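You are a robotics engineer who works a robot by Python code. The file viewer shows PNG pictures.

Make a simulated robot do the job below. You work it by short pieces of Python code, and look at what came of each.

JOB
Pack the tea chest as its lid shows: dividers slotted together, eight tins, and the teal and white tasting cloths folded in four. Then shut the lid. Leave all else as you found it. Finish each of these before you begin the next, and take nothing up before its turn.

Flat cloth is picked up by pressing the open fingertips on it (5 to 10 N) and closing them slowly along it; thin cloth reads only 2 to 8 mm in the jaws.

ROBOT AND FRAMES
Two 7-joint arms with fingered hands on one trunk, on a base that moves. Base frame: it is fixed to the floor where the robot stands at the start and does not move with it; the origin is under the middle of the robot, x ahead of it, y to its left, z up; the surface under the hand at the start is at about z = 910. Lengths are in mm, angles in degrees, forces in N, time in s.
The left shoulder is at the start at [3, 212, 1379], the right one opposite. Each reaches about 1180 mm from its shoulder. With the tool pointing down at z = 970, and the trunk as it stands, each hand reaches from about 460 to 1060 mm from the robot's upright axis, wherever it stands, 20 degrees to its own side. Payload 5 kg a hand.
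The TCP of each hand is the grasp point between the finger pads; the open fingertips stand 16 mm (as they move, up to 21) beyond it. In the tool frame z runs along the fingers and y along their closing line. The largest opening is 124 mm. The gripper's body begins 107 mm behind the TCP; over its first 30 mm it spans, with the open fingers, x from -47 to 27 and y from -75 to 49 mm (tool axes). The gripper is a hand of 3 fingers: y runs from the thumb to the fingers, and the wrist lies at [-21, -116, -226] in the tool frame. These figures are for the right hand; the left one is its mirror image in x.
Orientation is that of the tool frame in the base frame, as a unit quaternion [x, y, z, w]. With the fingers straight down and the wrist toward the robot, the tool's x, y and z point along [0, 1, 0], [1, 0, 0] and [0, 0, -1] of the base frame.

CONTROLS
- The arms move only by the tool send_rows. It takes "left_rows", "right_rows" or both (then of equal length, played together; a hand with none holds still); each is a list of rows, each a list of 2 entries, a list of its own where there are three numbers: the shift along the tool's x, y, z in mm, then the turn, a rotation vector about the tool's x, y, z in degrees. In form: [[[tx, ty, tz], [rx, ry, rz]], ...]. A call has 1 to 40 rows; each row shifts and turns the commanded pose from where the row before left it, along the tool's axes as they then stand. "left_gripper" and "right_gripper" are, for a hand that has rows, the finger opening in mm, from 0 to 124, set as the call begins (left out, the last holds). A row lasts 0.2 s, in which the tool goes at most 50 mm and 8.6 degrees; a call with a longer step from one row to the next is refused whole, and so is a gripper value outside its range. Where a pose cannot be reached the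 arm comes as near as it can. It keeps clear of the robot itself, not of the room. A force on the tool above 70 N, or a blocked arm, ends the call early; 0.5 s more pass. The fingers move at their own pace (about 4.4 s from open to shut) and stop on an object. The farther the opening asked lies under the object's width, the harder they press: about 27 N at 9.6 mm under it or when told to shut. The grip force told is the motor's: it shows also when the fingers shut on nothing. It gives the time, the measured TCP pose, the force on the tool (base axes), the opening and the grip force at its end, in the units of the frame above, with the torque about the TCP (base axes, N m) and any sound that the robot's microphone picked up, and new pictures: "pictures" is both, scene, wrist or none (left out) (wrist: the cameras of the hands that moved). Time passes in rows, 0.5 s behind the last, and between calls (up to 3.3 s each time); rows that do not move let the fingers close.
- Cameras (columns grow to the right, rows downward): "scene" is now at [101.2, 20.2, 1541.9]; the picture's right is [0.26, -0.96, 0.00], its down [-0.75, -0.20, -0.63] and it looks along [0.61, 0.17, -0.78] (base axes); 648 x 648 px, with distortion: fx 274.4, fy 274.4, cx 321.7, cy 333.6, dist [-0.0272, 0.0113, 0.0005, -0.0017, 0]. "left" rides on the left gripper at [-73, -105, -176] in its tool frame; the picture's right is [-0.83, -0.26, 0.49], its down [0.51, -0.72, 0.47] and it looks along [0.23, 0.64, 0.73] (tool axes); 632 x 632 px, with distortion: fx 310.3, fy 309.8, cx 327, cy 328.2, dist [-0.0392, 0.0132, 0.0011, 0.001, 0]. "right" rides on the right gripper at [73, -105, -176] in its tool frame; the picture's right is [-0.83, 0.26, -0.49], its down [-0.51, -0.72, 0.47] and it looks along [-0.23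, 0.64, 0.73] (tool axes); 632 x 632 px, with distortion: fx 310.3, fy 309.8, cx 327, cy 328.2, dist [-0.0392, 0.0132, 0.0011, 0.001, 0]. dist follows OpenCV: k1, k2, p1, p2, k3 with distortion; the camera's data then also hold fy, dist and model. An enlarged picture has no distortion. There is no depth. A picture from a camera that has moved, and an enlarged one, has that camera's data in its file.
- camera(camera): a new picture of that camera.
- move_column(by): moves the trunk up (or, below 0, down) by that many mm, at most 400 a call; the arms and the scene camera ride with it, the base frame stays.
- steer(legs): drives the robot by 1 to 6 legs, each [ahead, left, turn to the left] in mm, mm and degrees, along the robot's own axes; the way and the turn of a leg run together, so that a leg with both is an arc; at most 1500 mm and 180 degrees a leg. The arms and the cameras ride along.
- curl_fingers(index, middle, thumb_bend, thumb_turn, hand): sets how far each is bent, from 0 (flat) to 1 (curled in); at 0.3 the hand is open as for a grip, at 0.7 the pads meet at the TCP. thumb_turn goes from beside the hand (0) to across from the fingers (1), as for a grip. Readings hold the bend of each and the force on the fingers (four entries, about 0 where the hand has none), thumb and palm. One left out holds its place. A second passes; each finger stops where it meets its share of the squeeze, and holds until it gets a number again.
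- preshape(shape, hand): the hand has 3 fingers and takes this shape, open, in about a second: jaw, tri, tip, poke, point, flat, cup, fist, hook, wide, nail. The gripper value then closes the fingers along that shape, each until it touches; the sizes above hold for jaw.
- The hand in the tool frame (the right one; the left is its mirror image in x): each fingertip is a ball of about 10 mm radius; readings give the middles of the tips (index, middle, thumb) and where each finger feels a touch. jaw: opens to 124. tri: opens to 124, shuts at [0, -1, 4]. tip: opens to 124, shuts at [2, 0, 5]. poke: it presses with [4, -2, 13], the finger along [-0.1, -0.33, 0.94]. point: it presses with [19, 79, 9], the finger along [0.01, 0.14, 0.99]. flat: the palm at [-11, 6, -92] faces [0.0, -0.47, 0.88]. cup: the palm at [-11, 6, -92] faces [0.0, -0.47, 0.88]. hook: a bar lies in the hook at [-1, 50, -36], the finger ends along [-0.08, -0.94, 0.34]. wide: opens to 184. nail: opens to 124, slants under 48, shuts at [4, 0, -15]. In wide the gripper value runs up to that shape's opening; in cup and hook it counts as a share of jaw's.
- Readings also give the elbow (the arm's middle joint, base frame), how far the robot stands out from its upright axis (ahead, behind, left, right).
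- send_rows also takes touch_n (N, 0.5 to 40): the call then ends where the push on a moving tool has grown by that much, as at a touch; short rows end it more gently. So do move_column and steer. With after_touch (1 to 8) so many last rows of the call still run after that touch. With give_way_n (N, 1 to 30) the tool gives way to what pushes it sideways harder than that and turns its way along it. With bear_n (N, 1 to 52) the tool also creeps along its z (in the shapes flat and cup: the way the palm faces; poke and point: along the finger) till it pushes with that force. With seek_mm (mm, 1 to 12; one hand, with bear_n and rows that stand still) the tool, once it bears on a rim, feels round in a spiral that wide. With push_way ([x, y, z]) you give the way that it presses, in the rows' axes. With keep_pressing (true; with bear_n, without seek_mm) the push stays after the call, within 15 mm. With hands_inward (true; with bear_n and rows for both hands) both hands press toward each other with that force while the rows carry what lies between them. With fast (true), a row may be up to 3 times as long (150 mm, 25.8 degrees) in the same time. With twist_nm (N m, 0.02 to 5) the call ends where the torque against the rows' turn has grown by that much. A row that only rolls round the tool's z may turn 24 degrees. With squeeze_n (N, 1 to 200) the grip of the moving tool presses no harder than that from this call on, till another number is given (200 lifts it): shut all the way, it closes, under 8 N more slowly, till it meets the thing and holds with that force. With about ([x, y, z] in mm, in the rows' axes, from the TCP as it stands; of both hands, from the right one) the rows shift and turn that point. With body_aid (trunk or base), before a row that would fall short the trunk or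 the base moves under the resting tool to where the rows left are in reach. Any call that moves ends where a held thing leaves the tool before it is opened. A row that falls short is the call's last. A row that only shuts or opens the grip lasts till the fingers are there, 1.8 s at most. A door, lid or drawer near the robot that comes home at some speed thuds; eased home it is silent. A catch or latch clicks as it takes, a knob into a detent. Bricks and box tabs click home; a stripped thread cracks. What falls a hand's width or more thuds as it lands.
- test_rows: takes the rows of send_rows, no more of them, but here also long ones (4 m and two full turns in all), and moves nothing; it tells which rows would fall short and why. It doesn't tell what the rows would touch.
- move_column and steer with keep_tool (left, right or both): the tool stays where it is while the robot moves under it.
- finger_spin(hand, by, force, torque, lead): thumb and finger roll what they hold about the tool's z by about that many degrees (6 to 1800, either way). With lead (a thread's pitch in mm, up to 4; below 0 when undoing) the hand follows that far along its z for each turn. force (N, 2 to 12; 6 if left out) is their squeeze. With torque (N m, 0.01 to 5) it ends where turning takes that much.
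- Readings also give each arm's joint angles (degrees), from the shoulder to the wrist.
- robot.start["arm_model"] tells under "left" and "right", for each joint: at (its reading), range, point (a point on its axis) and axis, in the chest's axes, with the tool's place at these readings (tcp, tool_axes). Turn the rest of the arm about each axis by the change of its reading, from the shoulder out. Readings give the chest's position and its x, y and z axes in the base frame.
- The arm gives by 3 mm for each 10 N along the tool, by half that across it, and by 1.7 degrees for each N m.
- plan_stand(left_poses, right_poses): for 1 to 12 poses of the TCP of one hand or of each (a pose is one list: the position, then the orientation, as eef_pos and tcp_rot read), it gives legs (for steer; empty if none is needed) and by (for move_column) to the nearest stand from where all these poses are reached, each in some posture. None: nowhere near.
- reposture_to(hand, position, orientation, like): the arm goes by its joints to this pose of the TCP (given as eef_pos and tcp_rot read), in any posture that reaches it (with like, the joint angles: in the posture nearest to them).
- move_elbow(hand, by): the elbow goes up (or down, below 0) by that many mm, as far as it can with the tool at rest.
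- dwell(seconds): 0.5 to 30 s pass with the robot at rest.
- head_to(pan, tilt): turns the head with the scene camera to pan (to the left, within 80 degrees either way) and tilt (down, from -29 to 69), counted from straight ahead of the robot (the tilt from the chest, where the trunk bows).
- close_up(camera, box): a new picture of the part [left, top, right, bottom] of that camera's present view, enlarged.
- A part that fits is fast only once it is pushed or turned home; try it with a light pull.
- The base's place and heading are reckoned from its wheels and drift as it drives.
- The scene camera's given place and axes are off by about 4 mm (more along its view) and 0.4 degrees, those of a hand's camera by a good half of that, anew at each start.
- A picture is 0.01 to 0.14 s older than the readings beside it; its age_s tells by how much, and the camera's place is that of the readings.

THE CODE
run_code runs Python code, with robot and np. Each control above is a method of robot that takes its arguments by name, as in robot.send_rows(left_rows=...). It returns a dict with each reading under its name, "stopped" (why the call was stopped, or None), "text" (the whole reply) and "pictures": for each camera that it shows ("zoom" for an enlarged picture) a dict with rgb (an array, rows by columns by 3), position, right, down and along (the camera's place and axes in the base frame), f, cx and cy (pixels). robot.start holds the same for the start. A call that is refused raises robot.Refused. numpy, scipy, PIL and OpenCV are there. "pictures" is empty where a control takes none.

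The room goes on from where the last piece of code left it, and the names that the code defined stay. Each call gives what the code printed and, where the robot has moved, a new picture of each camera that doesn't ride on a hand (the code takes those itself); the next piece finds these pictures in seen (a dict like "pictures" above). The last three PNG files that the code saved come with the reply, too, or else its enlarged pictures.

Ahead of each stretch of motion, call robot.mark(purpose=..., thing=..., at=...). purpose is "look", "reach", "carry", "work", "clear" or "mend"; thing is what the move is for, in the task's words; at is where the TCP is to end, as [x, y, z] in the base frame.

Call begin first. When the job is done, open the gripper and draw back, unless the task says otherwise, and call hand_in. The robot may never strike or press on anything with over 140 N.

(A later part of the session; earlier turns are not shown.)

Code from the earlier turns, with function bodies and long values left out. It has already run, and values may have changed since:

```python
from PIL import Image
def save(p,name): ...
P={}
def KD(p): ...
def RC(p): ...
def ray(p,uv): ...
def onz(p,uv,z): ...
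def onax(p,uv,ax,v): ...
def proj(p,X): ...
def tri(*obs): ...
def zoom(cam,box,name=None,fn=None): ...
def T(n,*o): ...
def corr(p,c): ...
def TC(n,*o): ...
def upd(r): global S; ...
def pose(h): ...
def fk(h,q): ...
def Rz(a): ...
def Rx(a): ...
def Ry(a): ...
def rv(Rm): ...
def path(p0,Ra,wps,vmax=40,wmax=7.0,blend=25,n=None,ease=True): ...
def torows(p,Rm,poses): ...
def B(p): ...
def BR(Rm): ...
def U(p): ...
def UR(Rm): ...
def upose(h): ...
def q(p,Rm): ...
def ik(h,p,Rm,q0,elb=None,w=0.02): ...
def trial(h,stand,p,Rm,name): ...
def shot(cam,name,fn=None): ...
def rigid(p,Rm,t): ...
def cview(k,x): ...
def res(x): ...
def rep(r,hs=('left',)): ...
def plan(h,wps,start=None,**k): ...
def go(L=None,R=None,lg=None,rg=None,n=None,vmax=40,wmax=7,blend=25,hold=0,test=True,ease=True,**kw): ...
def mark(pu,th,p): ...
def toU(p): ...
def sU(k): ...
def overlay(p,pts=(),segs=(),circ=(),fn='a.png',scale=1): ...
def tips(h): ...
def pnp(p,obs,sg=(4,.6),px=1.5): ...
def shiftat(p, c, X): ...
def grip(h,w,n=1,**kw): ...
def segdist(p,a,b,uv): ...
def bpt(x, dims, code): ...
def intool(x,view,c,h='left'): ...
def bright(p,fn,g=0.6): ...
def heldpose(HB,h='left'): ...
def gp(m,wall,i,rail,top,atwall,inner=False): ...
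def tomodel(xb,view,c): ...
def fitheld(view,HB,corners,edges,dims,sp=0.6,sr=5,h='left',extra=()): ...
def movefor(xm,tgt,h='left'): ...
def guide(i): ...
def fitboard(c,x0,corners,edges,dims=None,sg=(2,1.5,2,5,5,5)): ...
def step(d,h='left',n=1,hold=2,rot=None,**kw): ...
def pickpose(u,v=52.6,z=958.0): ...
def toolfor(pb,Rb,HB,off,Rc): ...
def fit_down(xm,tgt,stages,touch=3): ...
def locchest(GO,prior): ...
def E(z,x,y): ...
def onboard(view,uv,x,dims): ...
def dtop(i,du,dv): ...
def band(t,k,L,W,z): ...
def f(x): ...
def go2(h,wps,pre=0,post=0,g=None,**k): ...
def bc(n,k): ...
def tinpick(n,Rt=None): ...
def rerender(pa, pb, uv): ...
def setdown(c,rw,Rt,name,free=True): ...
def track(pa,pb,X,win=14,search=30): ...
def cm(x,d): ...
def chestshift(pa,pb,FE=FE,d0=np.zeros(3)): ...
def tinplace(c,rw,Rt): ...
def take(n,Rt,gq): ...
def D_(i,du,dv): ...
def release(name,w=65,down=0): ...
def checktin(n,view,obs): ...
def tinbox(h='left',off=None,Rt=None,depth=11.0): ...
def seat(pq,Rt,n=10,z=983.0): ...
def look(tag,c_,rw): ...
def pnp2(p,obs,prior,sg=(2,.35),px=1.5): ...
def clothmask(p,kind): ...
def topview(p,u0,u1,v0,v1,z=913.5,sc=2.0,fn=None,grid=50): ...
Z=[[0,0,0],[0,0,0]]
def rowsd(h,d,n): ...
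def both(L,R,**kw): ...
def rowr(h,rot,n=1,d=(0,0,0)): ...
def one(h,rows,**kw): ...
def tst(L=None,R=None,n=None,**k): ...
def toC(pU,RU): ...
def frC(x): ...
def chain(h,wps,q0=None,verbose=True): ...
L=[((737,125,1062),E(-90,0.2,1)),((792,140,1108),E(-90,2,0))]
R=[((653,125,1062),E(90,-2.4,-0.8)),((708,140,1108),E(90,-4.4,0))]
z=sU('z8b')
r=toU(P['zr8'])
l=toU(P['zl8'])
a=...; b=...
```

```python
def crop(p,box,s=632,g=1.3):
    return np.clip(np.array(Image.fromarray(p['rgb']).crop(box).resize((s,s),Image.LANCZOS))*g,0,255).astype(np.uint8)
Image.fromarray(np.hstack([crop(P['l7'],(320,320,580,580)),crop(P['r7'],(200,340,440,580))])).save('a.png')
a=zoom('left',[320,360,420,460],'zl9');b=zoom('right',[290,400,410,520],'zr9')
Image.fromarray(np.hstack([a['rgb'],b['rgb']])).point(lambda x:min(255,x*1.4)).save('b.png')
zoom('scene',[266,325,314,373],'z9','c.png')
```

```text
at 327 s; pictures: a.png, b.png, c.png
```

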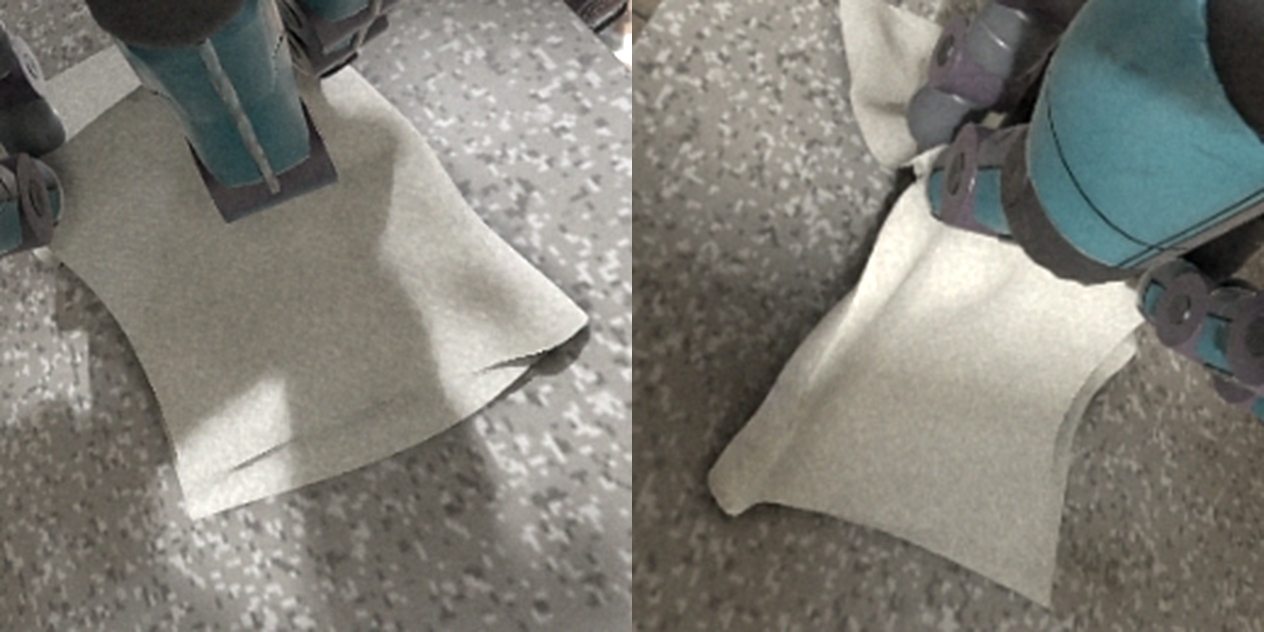

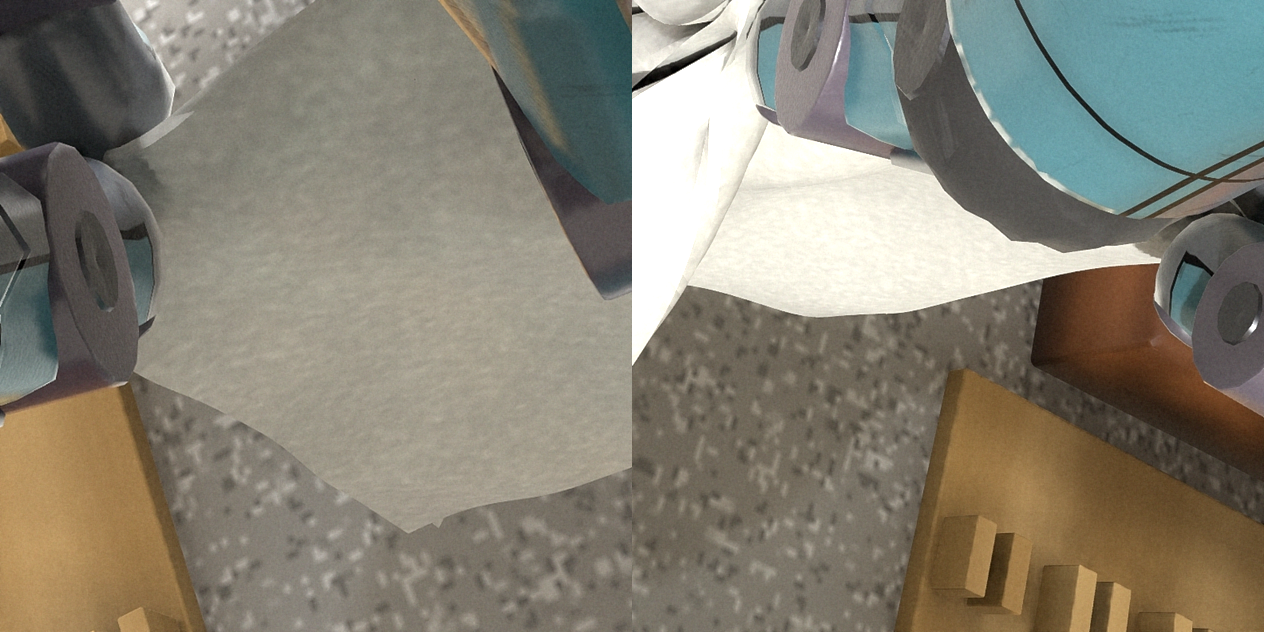

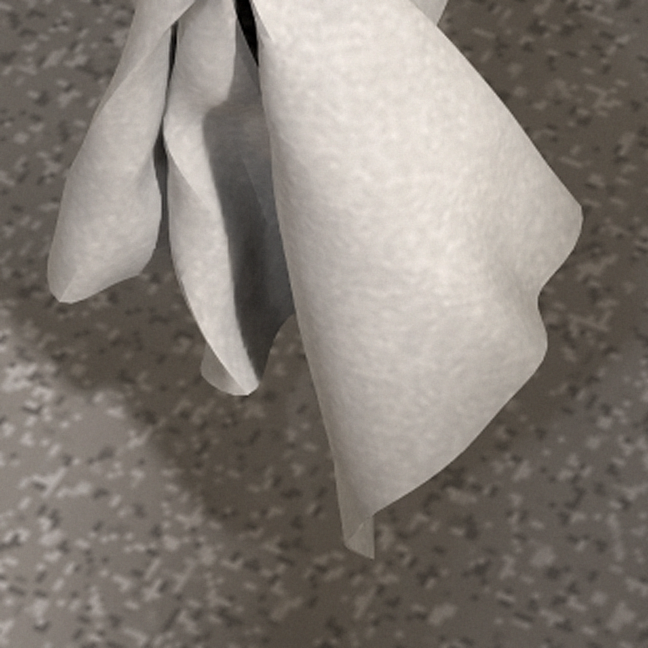

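```python
def pairw(pR,th,sp=83.5,ll=1.0,lr=-3.5,pl=0,pr=0):
    pR=np.array(pR,float);d=np.array([np.cos(np.radians(th)),np.sin(np.radians(th)),0])
    return (pR+sp*d,E(-90+th,ll,pl)),(pR,E(90+th,lr,pr))
W=[pairw((703,112,1108),22),pairw((700,80,1106),45),pairw((706,48,1102),68),pairw((720,25,1095),90),pairw((720,50,1048),90),pairw((720,105,1010),90),pairw((720,160,965),90)]
L=[w[0] for w in W];R=[w[1] for w in W]
print(tst(L=L,R=R,vmax=20,wmax=6))
chain('left',L);chain('right',R)
```

```text
every row is in reach
left fingertips at the last pose, as now bent (base frame): [[682.0, 356.0, 959.0], [674.0, 378.0, 961.0], [664.0, 359.0, 962.0]]
right fingertips at the last pose, as now bent (base frame): [[682.0, 268.0, 958.0], [674.0, 293.0, 960.0], [693.0, 284.0, 960.0]]
left [ 780.  143. 1108.] err 0.0 0.0 q [ 41  46 -22 116  84 -90 -32] elb [ 404.  425. 1118.] wr [ 753.  257. 1334.]
left [ 759.  139. 1106.] err 0.0 0.0 q [ 34  48 -18 126  71 -86  -8] elb [ 365.  429. 1103.] wr [ 690.  233. 1332.]
left [ 737.  125. 1102.] err 0.0 0.0 q [ 30  45 -17 135  53 -92  17] elb [ 351.  413. 1076.] wr [ 636.  185. 1328.]
left [ 720.  108. 1095.] err 0.0 0.0 q [  29   40  -21  141   35 -104   37] elb [ 366.  378. 1046.] wr [ 604.  126. 1321.]
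left [ 720.  134. 1048.] err 0.0 0.0 q [ 22  43 -19 139  33 -96  35] elb [ 312.  391. 1043.] wr [ 604.  151. 1274.]
left [ 720.  188. 1010.] err 0.0 0.0 q [ 13  48 -12 135  35 -85  30] elb [ 255.  412. 1057.] wr [ 604.  206. 1236.]
left [720. 244. 965.] err 0.0 0.0 q [  6  50  -7 130  37 -75  25] elb [ 210.  423. 1071.] wr [ 604.  261. 1191.]
right [ 703.  112. 1108.] err 0.0 0.0 q [ 106   21 -106  112  102  -39  -19] elb [ 785. -420. 1445.] wr [ 753.    8. 1334.]
right [ 700.   80. 1106.] err 0.0 0.0 q [ 99  23 -98 108 115 -54 -52] elb [ 787. -436. 1390.] wr [ 787.    3. 1332.]
right [ 706.   48. 1102.] err 0.0 0.0 q [ 95  22 -95 103 122 -70 -76] elb [ 788. -429. 1367.] wr [ 816.   12. 1328.]
right [ 720.   25. 1095.] err 0.0 0.0 q [ 94  19 -94  98 125 -84 -96] elb [ 791. -407. 1359.] wr [ 836.   32. 1321.]
right [ 720.   50. 1048.] err 0.0 0.0 q [ 92  16 -96  95 122 -82 -98] elb [ 791. -379. 1334.] wr [ 836.   57. 1274.]
right [ 720.  105. 1010.] err 0.0 0.0 q [ 89   9 -97  87 120 -81 -99] elb [ 787. -322. 1311.] wr [ 836.  112. 1236.]
right [720. 160. 965.] err 0.0 0.0 q [  86    2  -99   77  119  -80 -102] elb [ 773. -261. 1283.] wr [ 836.  168. 1191.]
at 327 s; pictures: scene
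```

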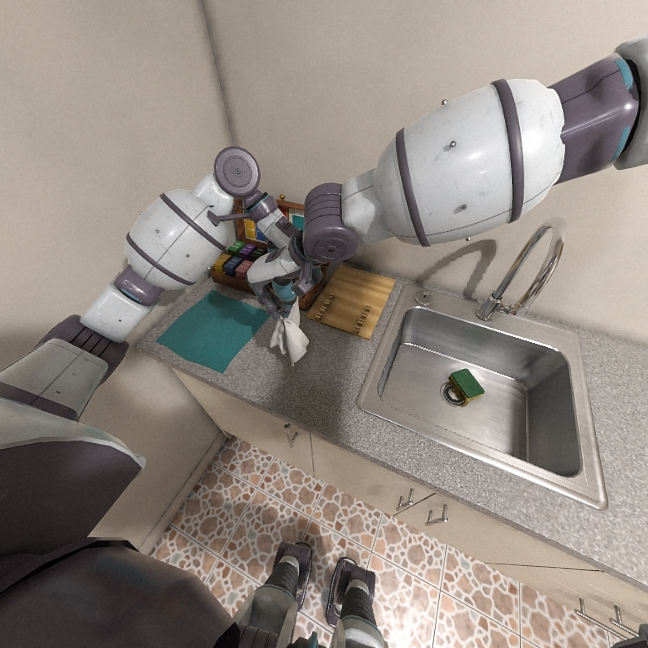

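```python
mark('mend','white tasting cloth',(720,25,1100))
W=[pairw((703,112,1108),22),pairw((700,80,1106),45),pairw((706,48,1103),68),pairw((720,25,1100),90)]
go(L=[w[0] for w in W],R=[w[1] for w in W],vmax=20,wmax=6,hold=2)
l=shot('left','l10');r=shot('right','r10')
Image.fromarray(np.hstack([l['rgb'],r['rgb']])).save('c.png')
zoom('scene',[260,300,380,420],'z10','b.png')
```

```text
left U [ 721.2  107.3 1098.6] eul(z,x,y) [ 0.39  1.06 -0.01] F [-11.5  -6.7   5.5] Tq [ 0.26 -0.22  0.1 ] gap 0.6 gf 18.5 elb [ 368.7  404.4 1076.1] q [  32   44  -25  141   37 -102   42]
right U [ 719.6   25.  1100. ] eul(z,x,y) [-179.93   -3.48    0.22] F [-0.8  3.9 -0.4] Tq [-0.05  0.04  0.04] gap 0.0 gf 17.5 elb [ 791.1 -403.9 1385. ] q [ 98  19 -98  98 127 -82 -98]
stopped: None | ["left joints allow a turn about the tool's z of: [160.0, -20.0]", "right joints allow a turn about the tool's z of: [80.0, -80.0]"]
at 332 s; pictures: scene, c.png, b.png
```

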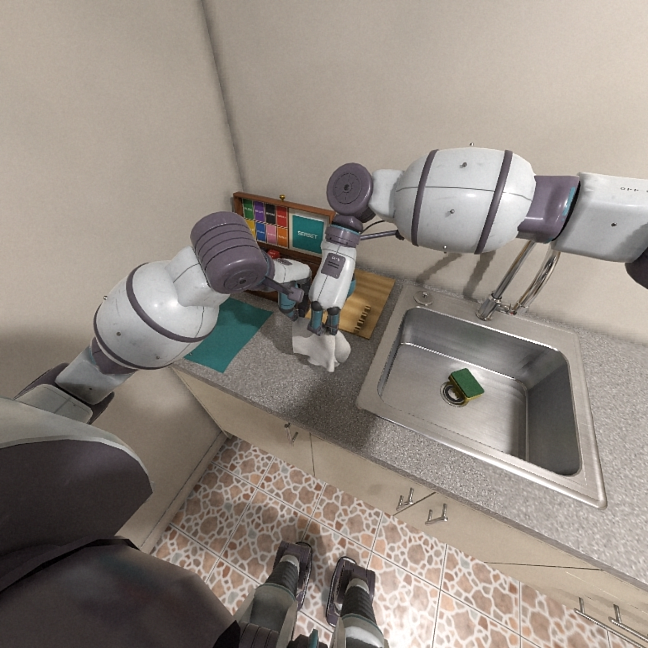

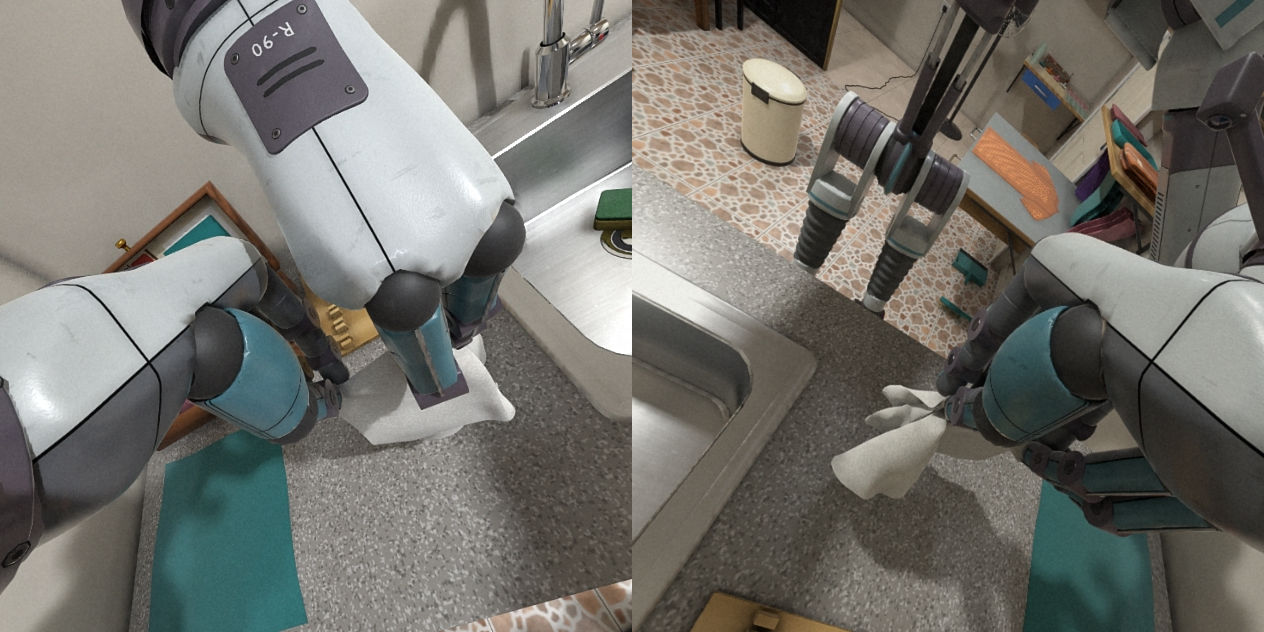

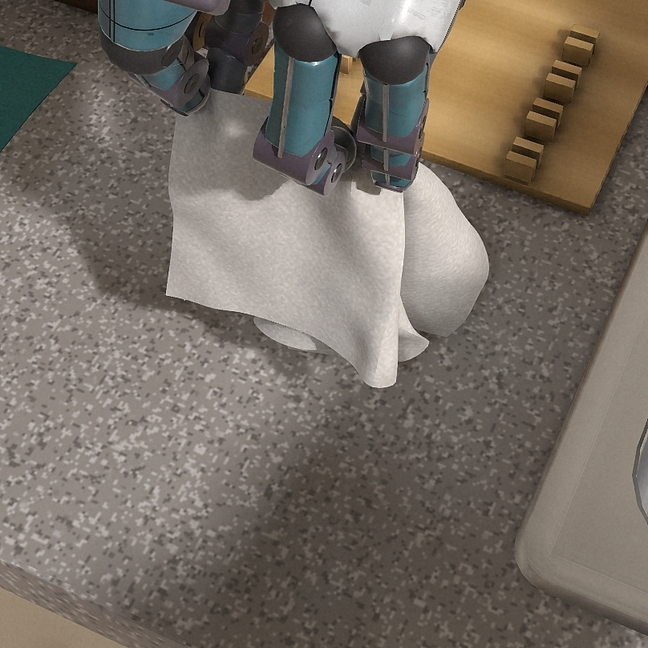

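```python
mark('mend','white tasting cloth',(720,160,965))
W=[pairw((720,48,1050),90,sp=82),pairw((720,105,1010),90,sp=82),pairw((720,162,966),90,sp=82)]
go(L=[w[0] for w in W],R=[w[1] for w in W],vmax=16,wmax=6,blend=15,hold=1)
l=shot('left','l11');r=shot('right','r11')
Image.fromarray(np.hstack([l['rgb'],r['rgb']])).save('c.png')
zoom('scene',[235,295,355,415],'z11','b.png')
```

```text
left U [719.4 243.8 965. ] eul(z,x,y) [-0.26  0.5   0.12] F [ 0.8 -5.4  0.4] Tq [0.09 0.09 0.04] gap 0.5 gf 18.3 elb [ 212.7  457.6 1119.1] q [  7  58 -13 130  39 -70  32]
right U [719.2 161.7 964.9] eul(z,x,y) [-179.94   -3.18   -0.13] F [-0.7  4.9 -0.2] Tq [0.   0.   0.05] gap 0.0 gf 18.0 elb [ 774.9 -255.  1301. ] q [  88    1 -102   76  123  -78 -103]
stopped: None | ["left joints allow a turn about the tool's z of: [160.0, -60.0]", "right joints allow a turn about the tool's z of: [70.0, -80.0]"]
at 337 s; pictures: scene, c.png, b.png
```

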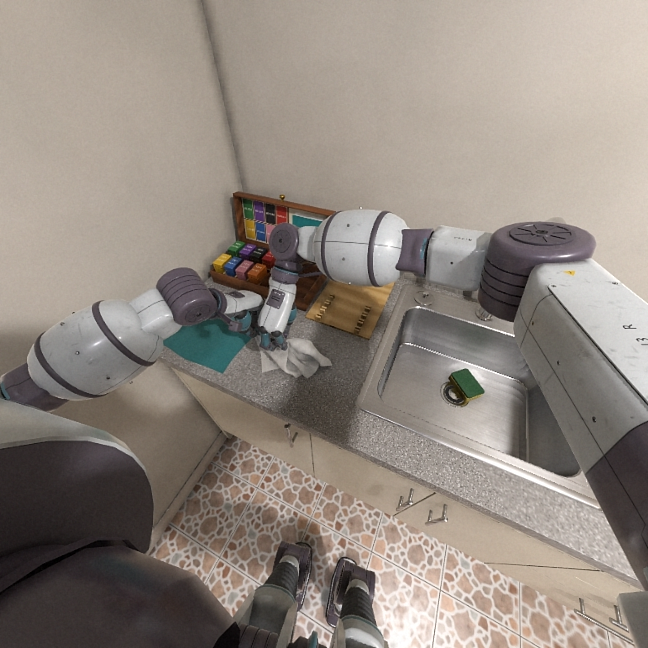

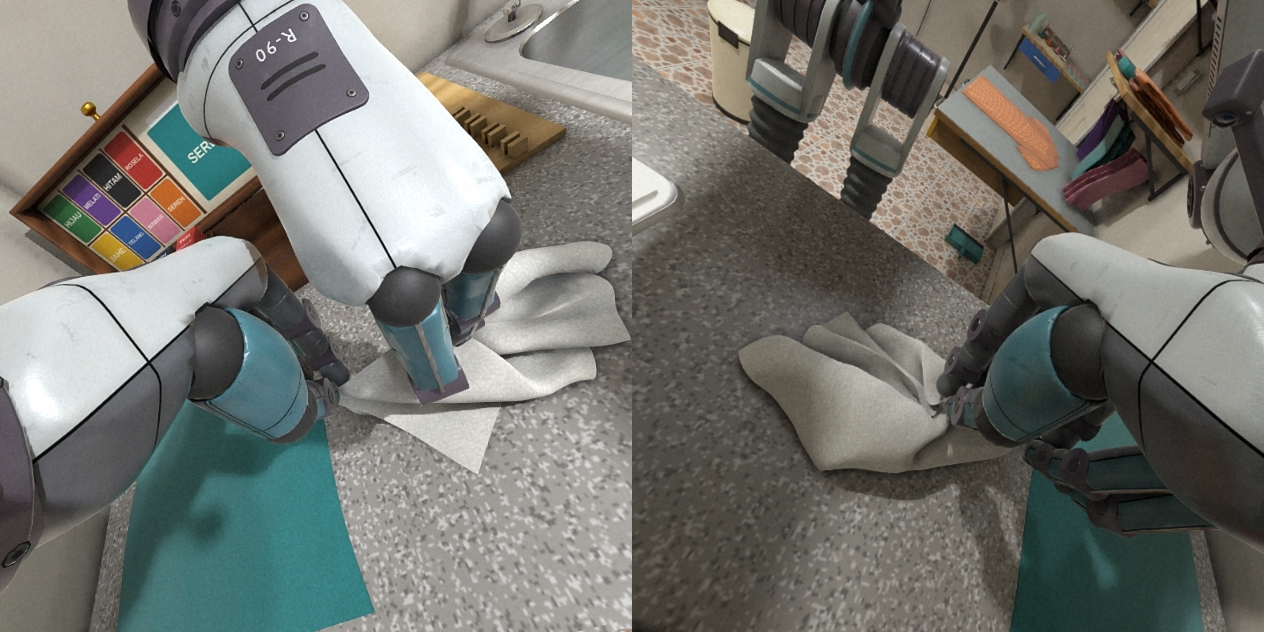

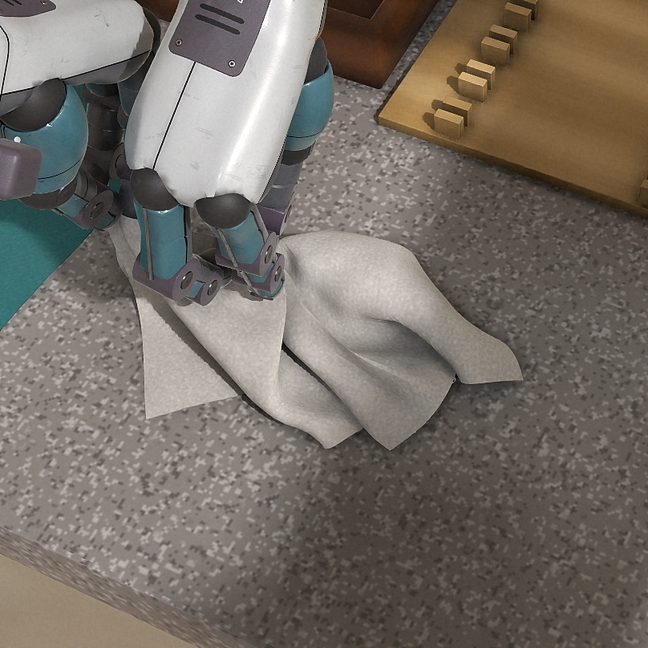

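```python
z=zoom('scene',[278,325,338,385],'z12','b.png')
a=zoom('left',[450,220,632,402],'zl12');b=zoom('right',[95,280,335,520],'zr12')
Image.fromarray(np.hstack([a['rgb'],b['rgb']])).point(lambda x:min(255,x*1.3)).save('a.png')
z=sU('z11')
for uv in[(147,417),(330,447),(390,450),(522,380),(456,380),(415,255)]:print(uv,onz(z,uv,915))
```

```text
(147, 417) [648.5 185.8 915. ]
(330, 447) [671.2  96.1 915. ]
(390, 450) [681.8  68.9 915. ]
(522, 380) [744.9  26.8 915. ]
(456, 380) [731.2  56.8 915. ]
(415, 255) [793.2 110.  915. ]
at 338 s; pictures: b.png, a.png
```

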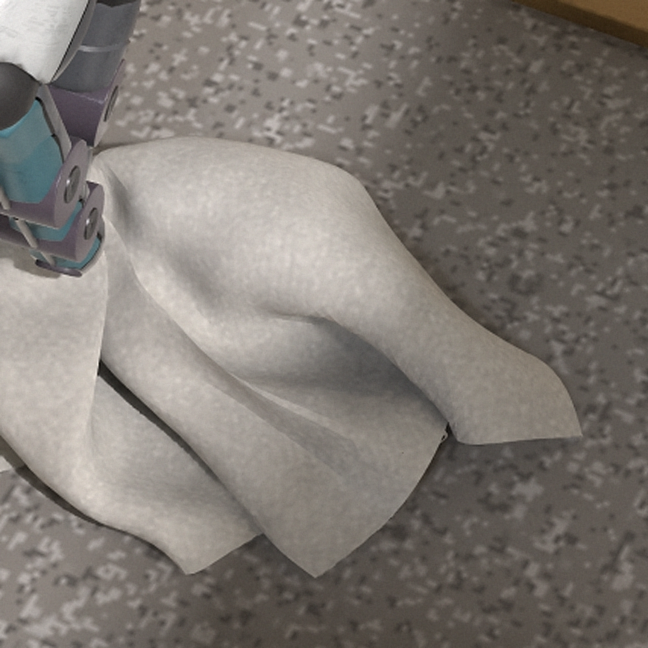

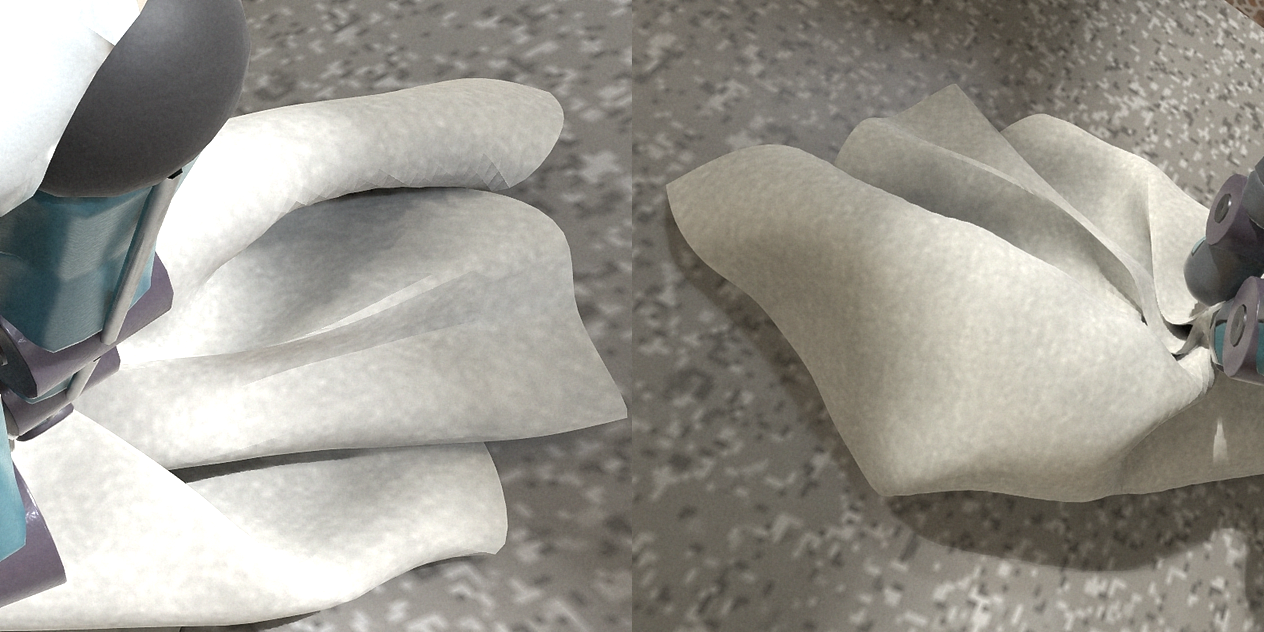

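```python
mark('mend','white tasting cloth',(705,80,968))
p,Rm=upose('right')
go2('right',[(p+[0,-6,16],Rm),((712,110,980),E(172,-1,0)),((705,80,968),E(165,-1,0))],pre=4,g=24,vmax=20,blend=12,post=1)
l=shot('left','l13');r=shot('right','r13')
Image.fromarray(np.hstack([l['rgb'],r['rgb']])).save('c.png')
zoom('scene',[250,310,345,405],'z13','b.png')
```

```text
right U [706.   79.8 968. ] eul(z,x,y) [164.89  -1.2   -0.3 ] F [ 0.   0.  -0.1] Tq [ 0.    0.01 -0.01] gap 23.5 gf 0.0 elb [ 788.6 -359.7 1312.9] q [  89   14 -104   92  121  -68  -88]
stopped: None | ["right joints allow a turn about the tool's z of: [60.0, -110.0]"]
at 343 s; pictures: scene, c.png, b.png
```

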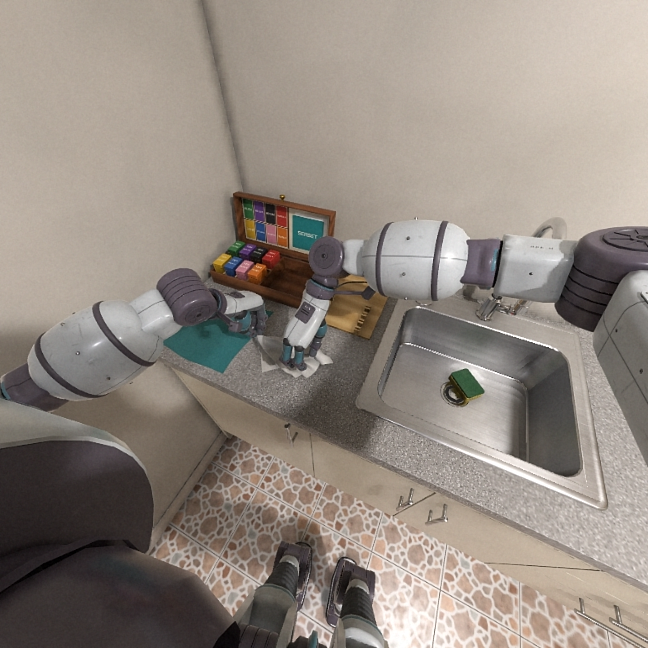

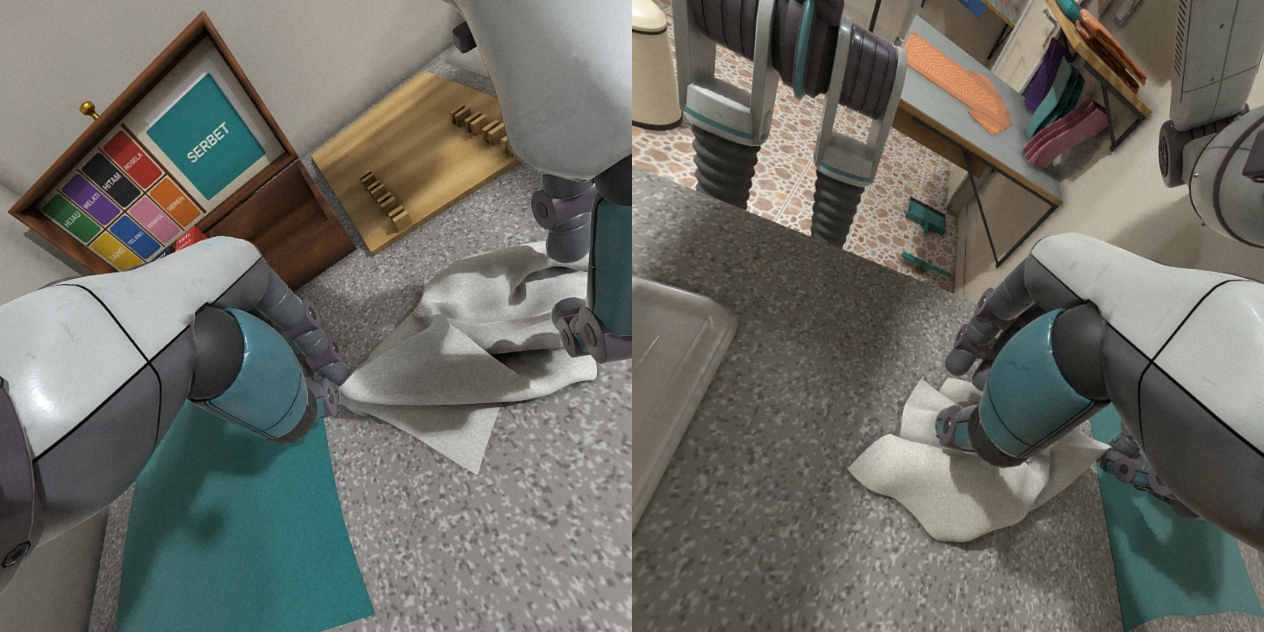

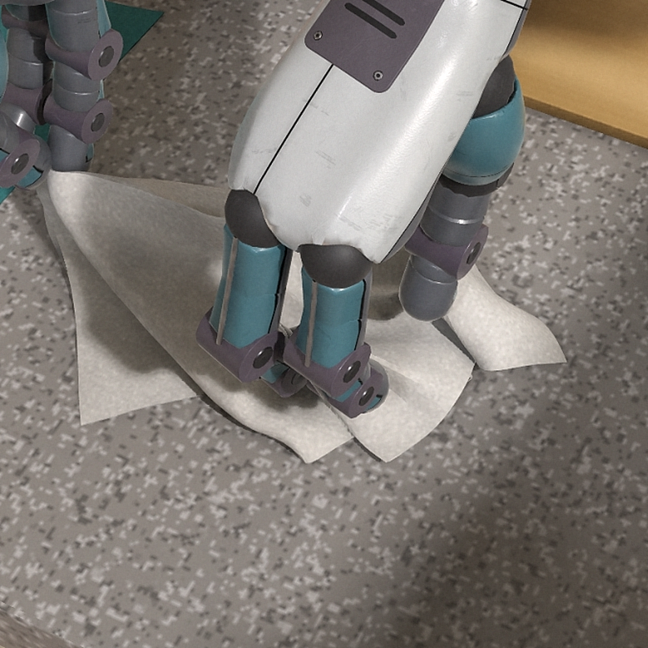

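```python
b=zoom('right',[230,340,370,480],'zr13');zs=zoom('scene',[290,345,330,385],'z13b')
r=toU(b);z=sU('z13b')
T=[t-[0,0,968-929] for t in tips('right')];print(T)
overlay(r,pts=[t-[0,0,0] for t in T],circ=[(t,10) for t in T],fn='a.png')
overlay(z,pts=[t-[0,0,5] for t in T],circ=[(t-[0,0,5],10) for t in T],fn='b.png')
print(tri((toU(P['zr12']),(955-632,85)),(sU('z12'),(315,576))),tri((toU(P['zr12']),(955-632,85)),(toU(P['zl12']),(627,417))))
print(tri((toU(P['zr12']),(667-632,186)),(sU('z12'),(581,436))))
print(tri((toU(P['zr12']),(868-632,118)),(toU(P['zl12']),(568,240))))
```

```text
[array([682.2,  77.8, 924.4]), array([689.2, 101.1, 924.2]), array([727.8,  73.9, 924.5])]
(array([680.3,  68. , 918.3]), array([0.1, 0.1])) (array([678.7,  67.7, 915.8]), array([0.1, 0.1]))
(array([746.2,  26.7, 913.5]), array([0.2, 0.2]))
(array([708.2,  54.4, 924.1]), array([0.2, 0.2]))
at 343 s; pictures: a.png, b.png
```

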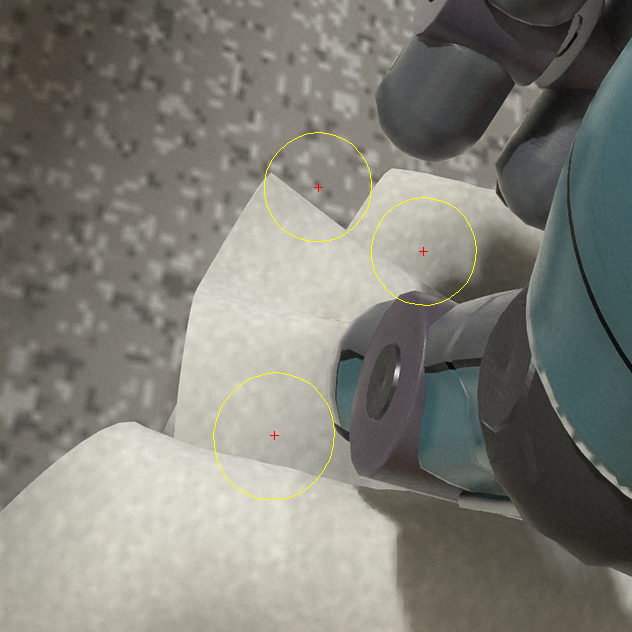

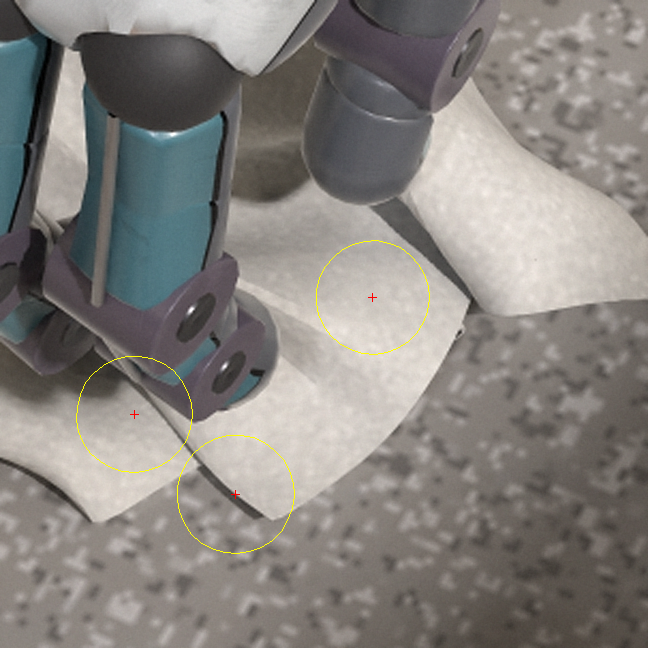

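```python
mark('mend','white tasting cloth',(709,71,928))
go(R=[((709.5,71,950),E(165,-1.5,-0.3)),((709.5,71,934),E(165,-1.5,-0.3))],rg=18,vmax=12,blend=6)
one('right',[Z]*5,bear_n=6)
print(tips('right'))
b=zoom('right',[230,340,370,480],'zr14','a.png');zs=zoom('scene',[288,345,328,385],'z14','b.png')
```

```text
right U [709.1  70.5 934.4] eul(z,x,y) [164.89  -1.04  -0.29] F [0.  0.2 0.1] Tq [-0.04  0.02  0.01] gap 18.4 gf 0.1 elb [ 786.9 -363.5 1294.9] q [  88   14 -105   91  120  -67  -90]
stopped: None | ["right joints allow a turn about the tool's z of: [50.0, -110.0]"]
right U [709.8  70.7 926.7] eul(z,x,y) [164.82  -1.29  -0.06] F [ 0.6 -0.4  6.8] Tq [-0.05 -0.12  0.01] gap 18.4 gf 0.0 elb [ 784.9 -362.2 1289.9] q [  87   14 -105   90  119  -67  -90]
stopped: None | ["right joints allow a turn about the tool's z of: [50.0, -110.0]"]
[[9.0, 17.2, 4.8], [-16.4, 19.1, 4.6], [0.3, -20.6, 3.6]] [0.0, 0.0, 0.0, 0.0, 0.0, 0.0]
[array([690.9,  66.6, 921.7]), array([695.7,  91.6, 922.5]), array([729.6,  65.1, 923.1])]
at 346 s; pictures: scene, a.png, b.png
```

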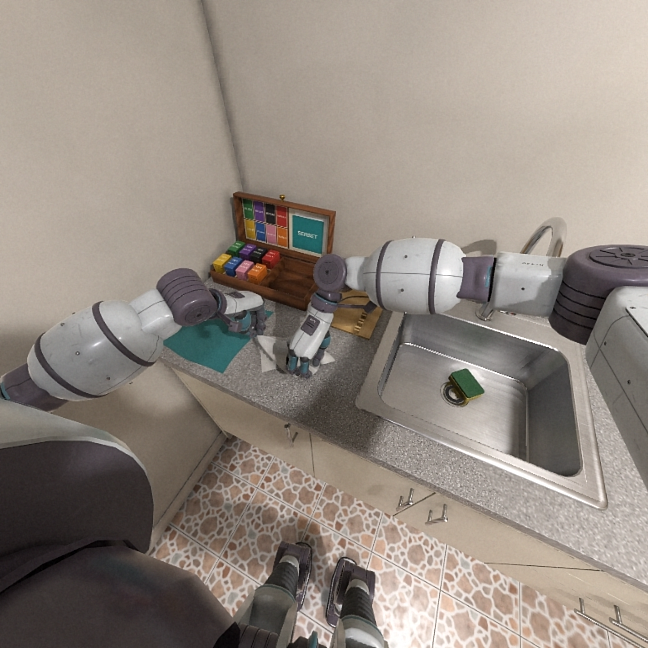

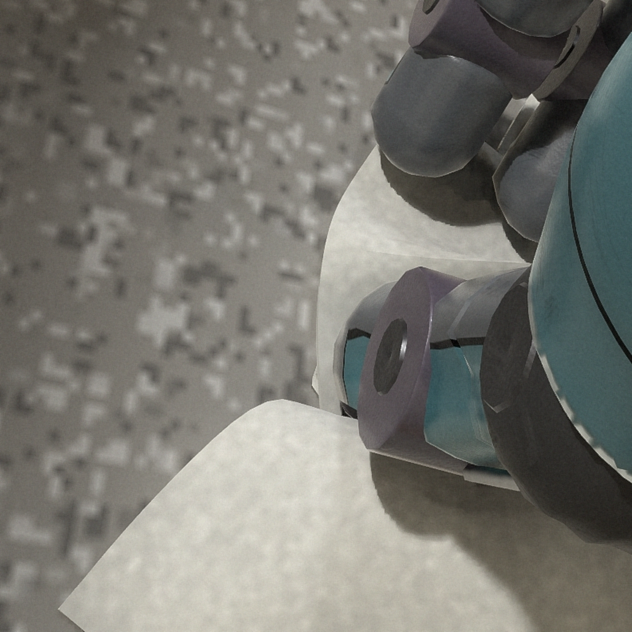

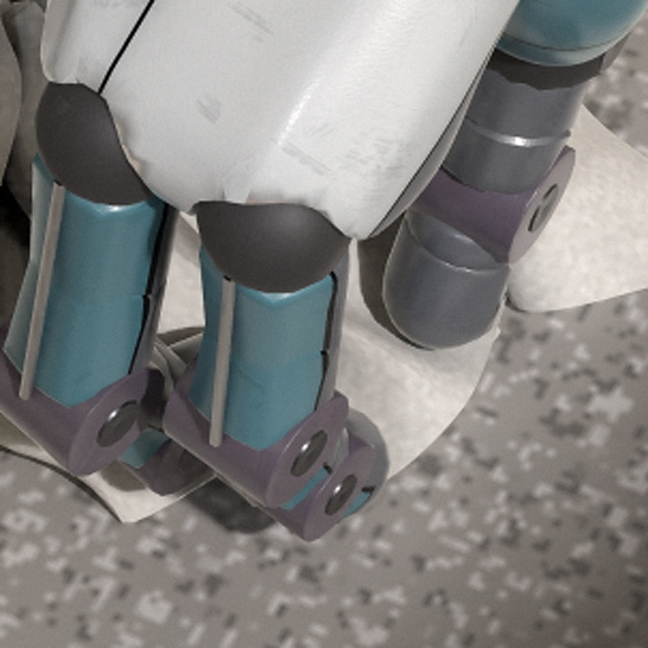

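```python
one('right',rowr('right',(0,-0.9,0),1)+[Z]*2,bear_n=6)
one('right',[Z]*8,bear_n=6,g=0,squeeze_n=18)
b=zoom('right',[230,340,370,480],'zr14','a.png')
p,Rm=upose('right')
go(R=[(p+[0,-3,22],Rm),((716,52,968),E(175,-1,0))],vmax=12,blend=8,hold=1)
l=shot('left','l15');r=shot('right','r15')
Image.fromarray(np.hstack([l['rgb'],r['rgb']])).save('c.png')
zoom('scene',[250,310,345,405],'z15','b.png')
```

```text
right U [709.   70.7 926.9] eul(z,x,y) [164.74  -1.65   0.57] F [ 0.3 -0.1  5.7] Tq [-0.05  0.08  0.  ] gap 16.9 gf 0.1 elb [ 785.6 -364.3 1292.1] q [  87   14 -106   91  118  -66  -90]
stopped: None | ["right joints allow a turn about the tool's z of: [50.0, -110.0]"]
[[9.0, 17.2, 4.8], [-16.4, 19.1, 4.6], [0.3, -20.6, 3.6]] [0.1, 0.0, 0.0, 0.0, 0.1, 0.0]
right U [709.2  70.8 926.4] eul(z,x,y) [164.74  -1.81   0.56] F [ 0.6 -0.8  6.3] Tq [-0.    0.05  0.01] gap 0.0 gf 17.5 elb [ 785.7 -364.2 1290.9] q [  87   14 -105   91  118  -66  -90]
stopped: None | ["right joints allow a turn about the tool's z of: [50.0, -110.0]"]
[[9.5, 0.8, 3.8], [-15.0, 7.7, 5.1], [-2.3, -7.2, 3.7]] [0.1, 0.1, 0.0, 0.0, 0.1, 0.0]
right U [716.   51.7 964.9] eul(z,x,y) [174.87  -0.73   0.11] F [ 0.2 -0.  -0.1] Tq [-0.    0.05 -0.01] gap 0.0 gf 18.2 elb [ 788.9 -363.9 1311.9] q [  89   14 -104   91  121  -75  -97]
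stopped: None | ["right joints allow a turn about the tool's z of: [70.0, -100.0]"]
at 354 s; pictures: scene, a.png, c.png, b.png
```

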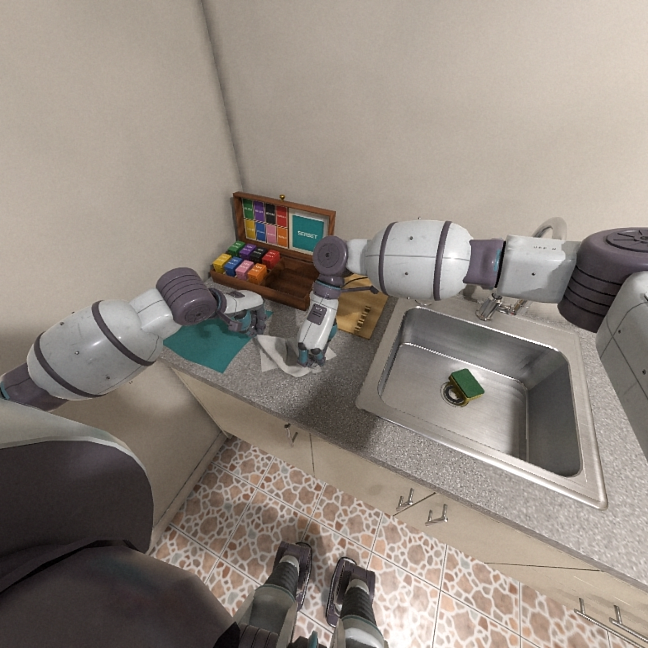

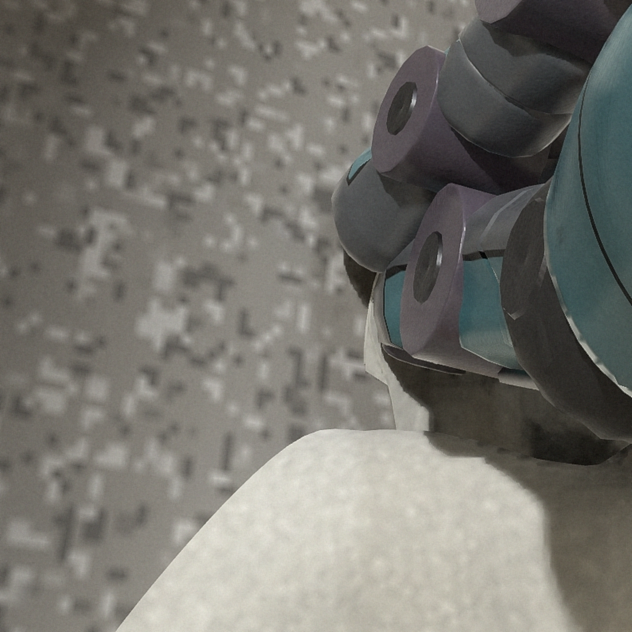

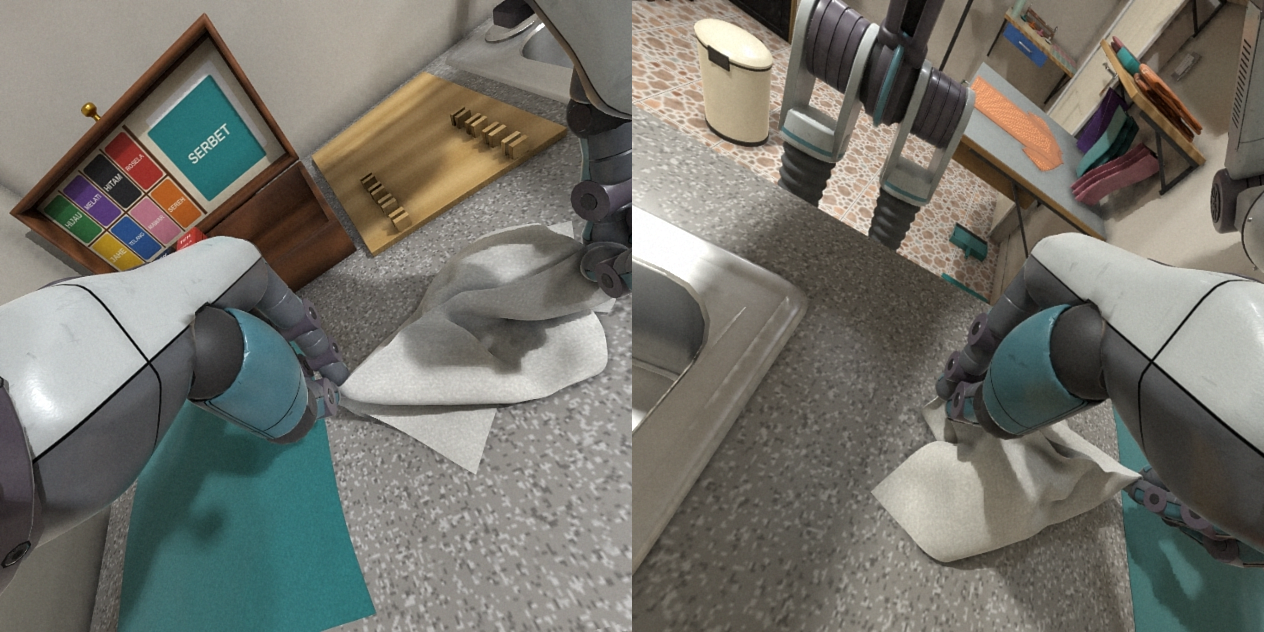

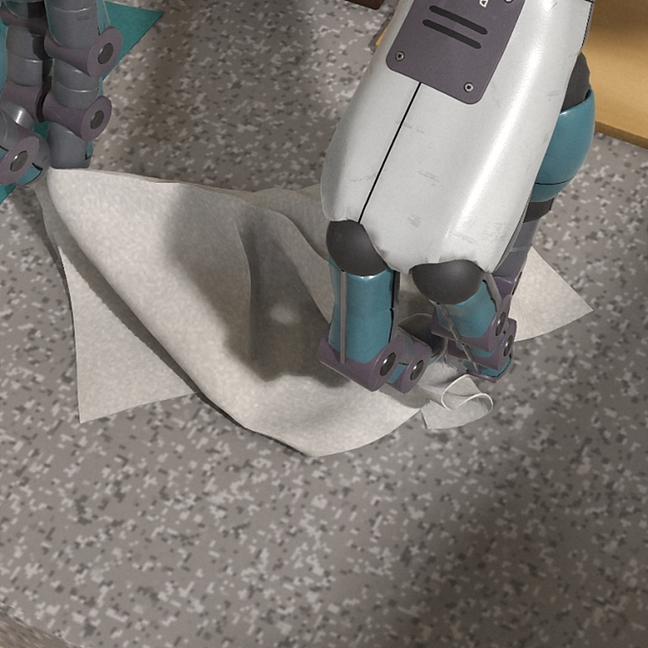

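```python
mark('mend','white tasting cloth',(800,30,1075))
go(L=[((725,240,1030),E(0,0,0)),((795,235,1078),E(0,0,0))],R=[((724,36,1030),E(180,-1,0)),((795,29,1078),E(180,-1,0))],vmax=16,blend=25,hold=2)
l=shot('left','l16');r=shot('right','r16')
Image.fromarray(np.hstack([l['rgb'],r['rgb']])).save('c.png')
zoom('scene',[245,270,375,400],'z16','b.png')
```

```text
left U [ 796.   235.1 1081.2] eul(z,x,y) [-0.18  0.3  -0.35] F [ 0.  -0.5  0.1] Tq [0.09 0.03 0.02] gap 0.5 gf 17.9 elb [ 327.4  453.1 1122.8] q [ 30  53 -18 126  47 -84  30]
right U [ 795.5   29.6 1078.2] eul(z,x,y) [-179.85   -1.06    0.01] F [0.3 0.1 0.1] Tq [-0.03  0.06  0.  ] gap 0.0 gf 17.6 elb [ 793.2 -374.6 1371. ] q [  96   16  -99   85  127  -89 -105]
stopped: None | ["left joints allow a turn about the tool's z of: [210.0, -120.0]", "right joints allow a turn about the tool's z of: [90.0, -90.0]"]
at 359 s; pictures: scene, c.png, b.png
```

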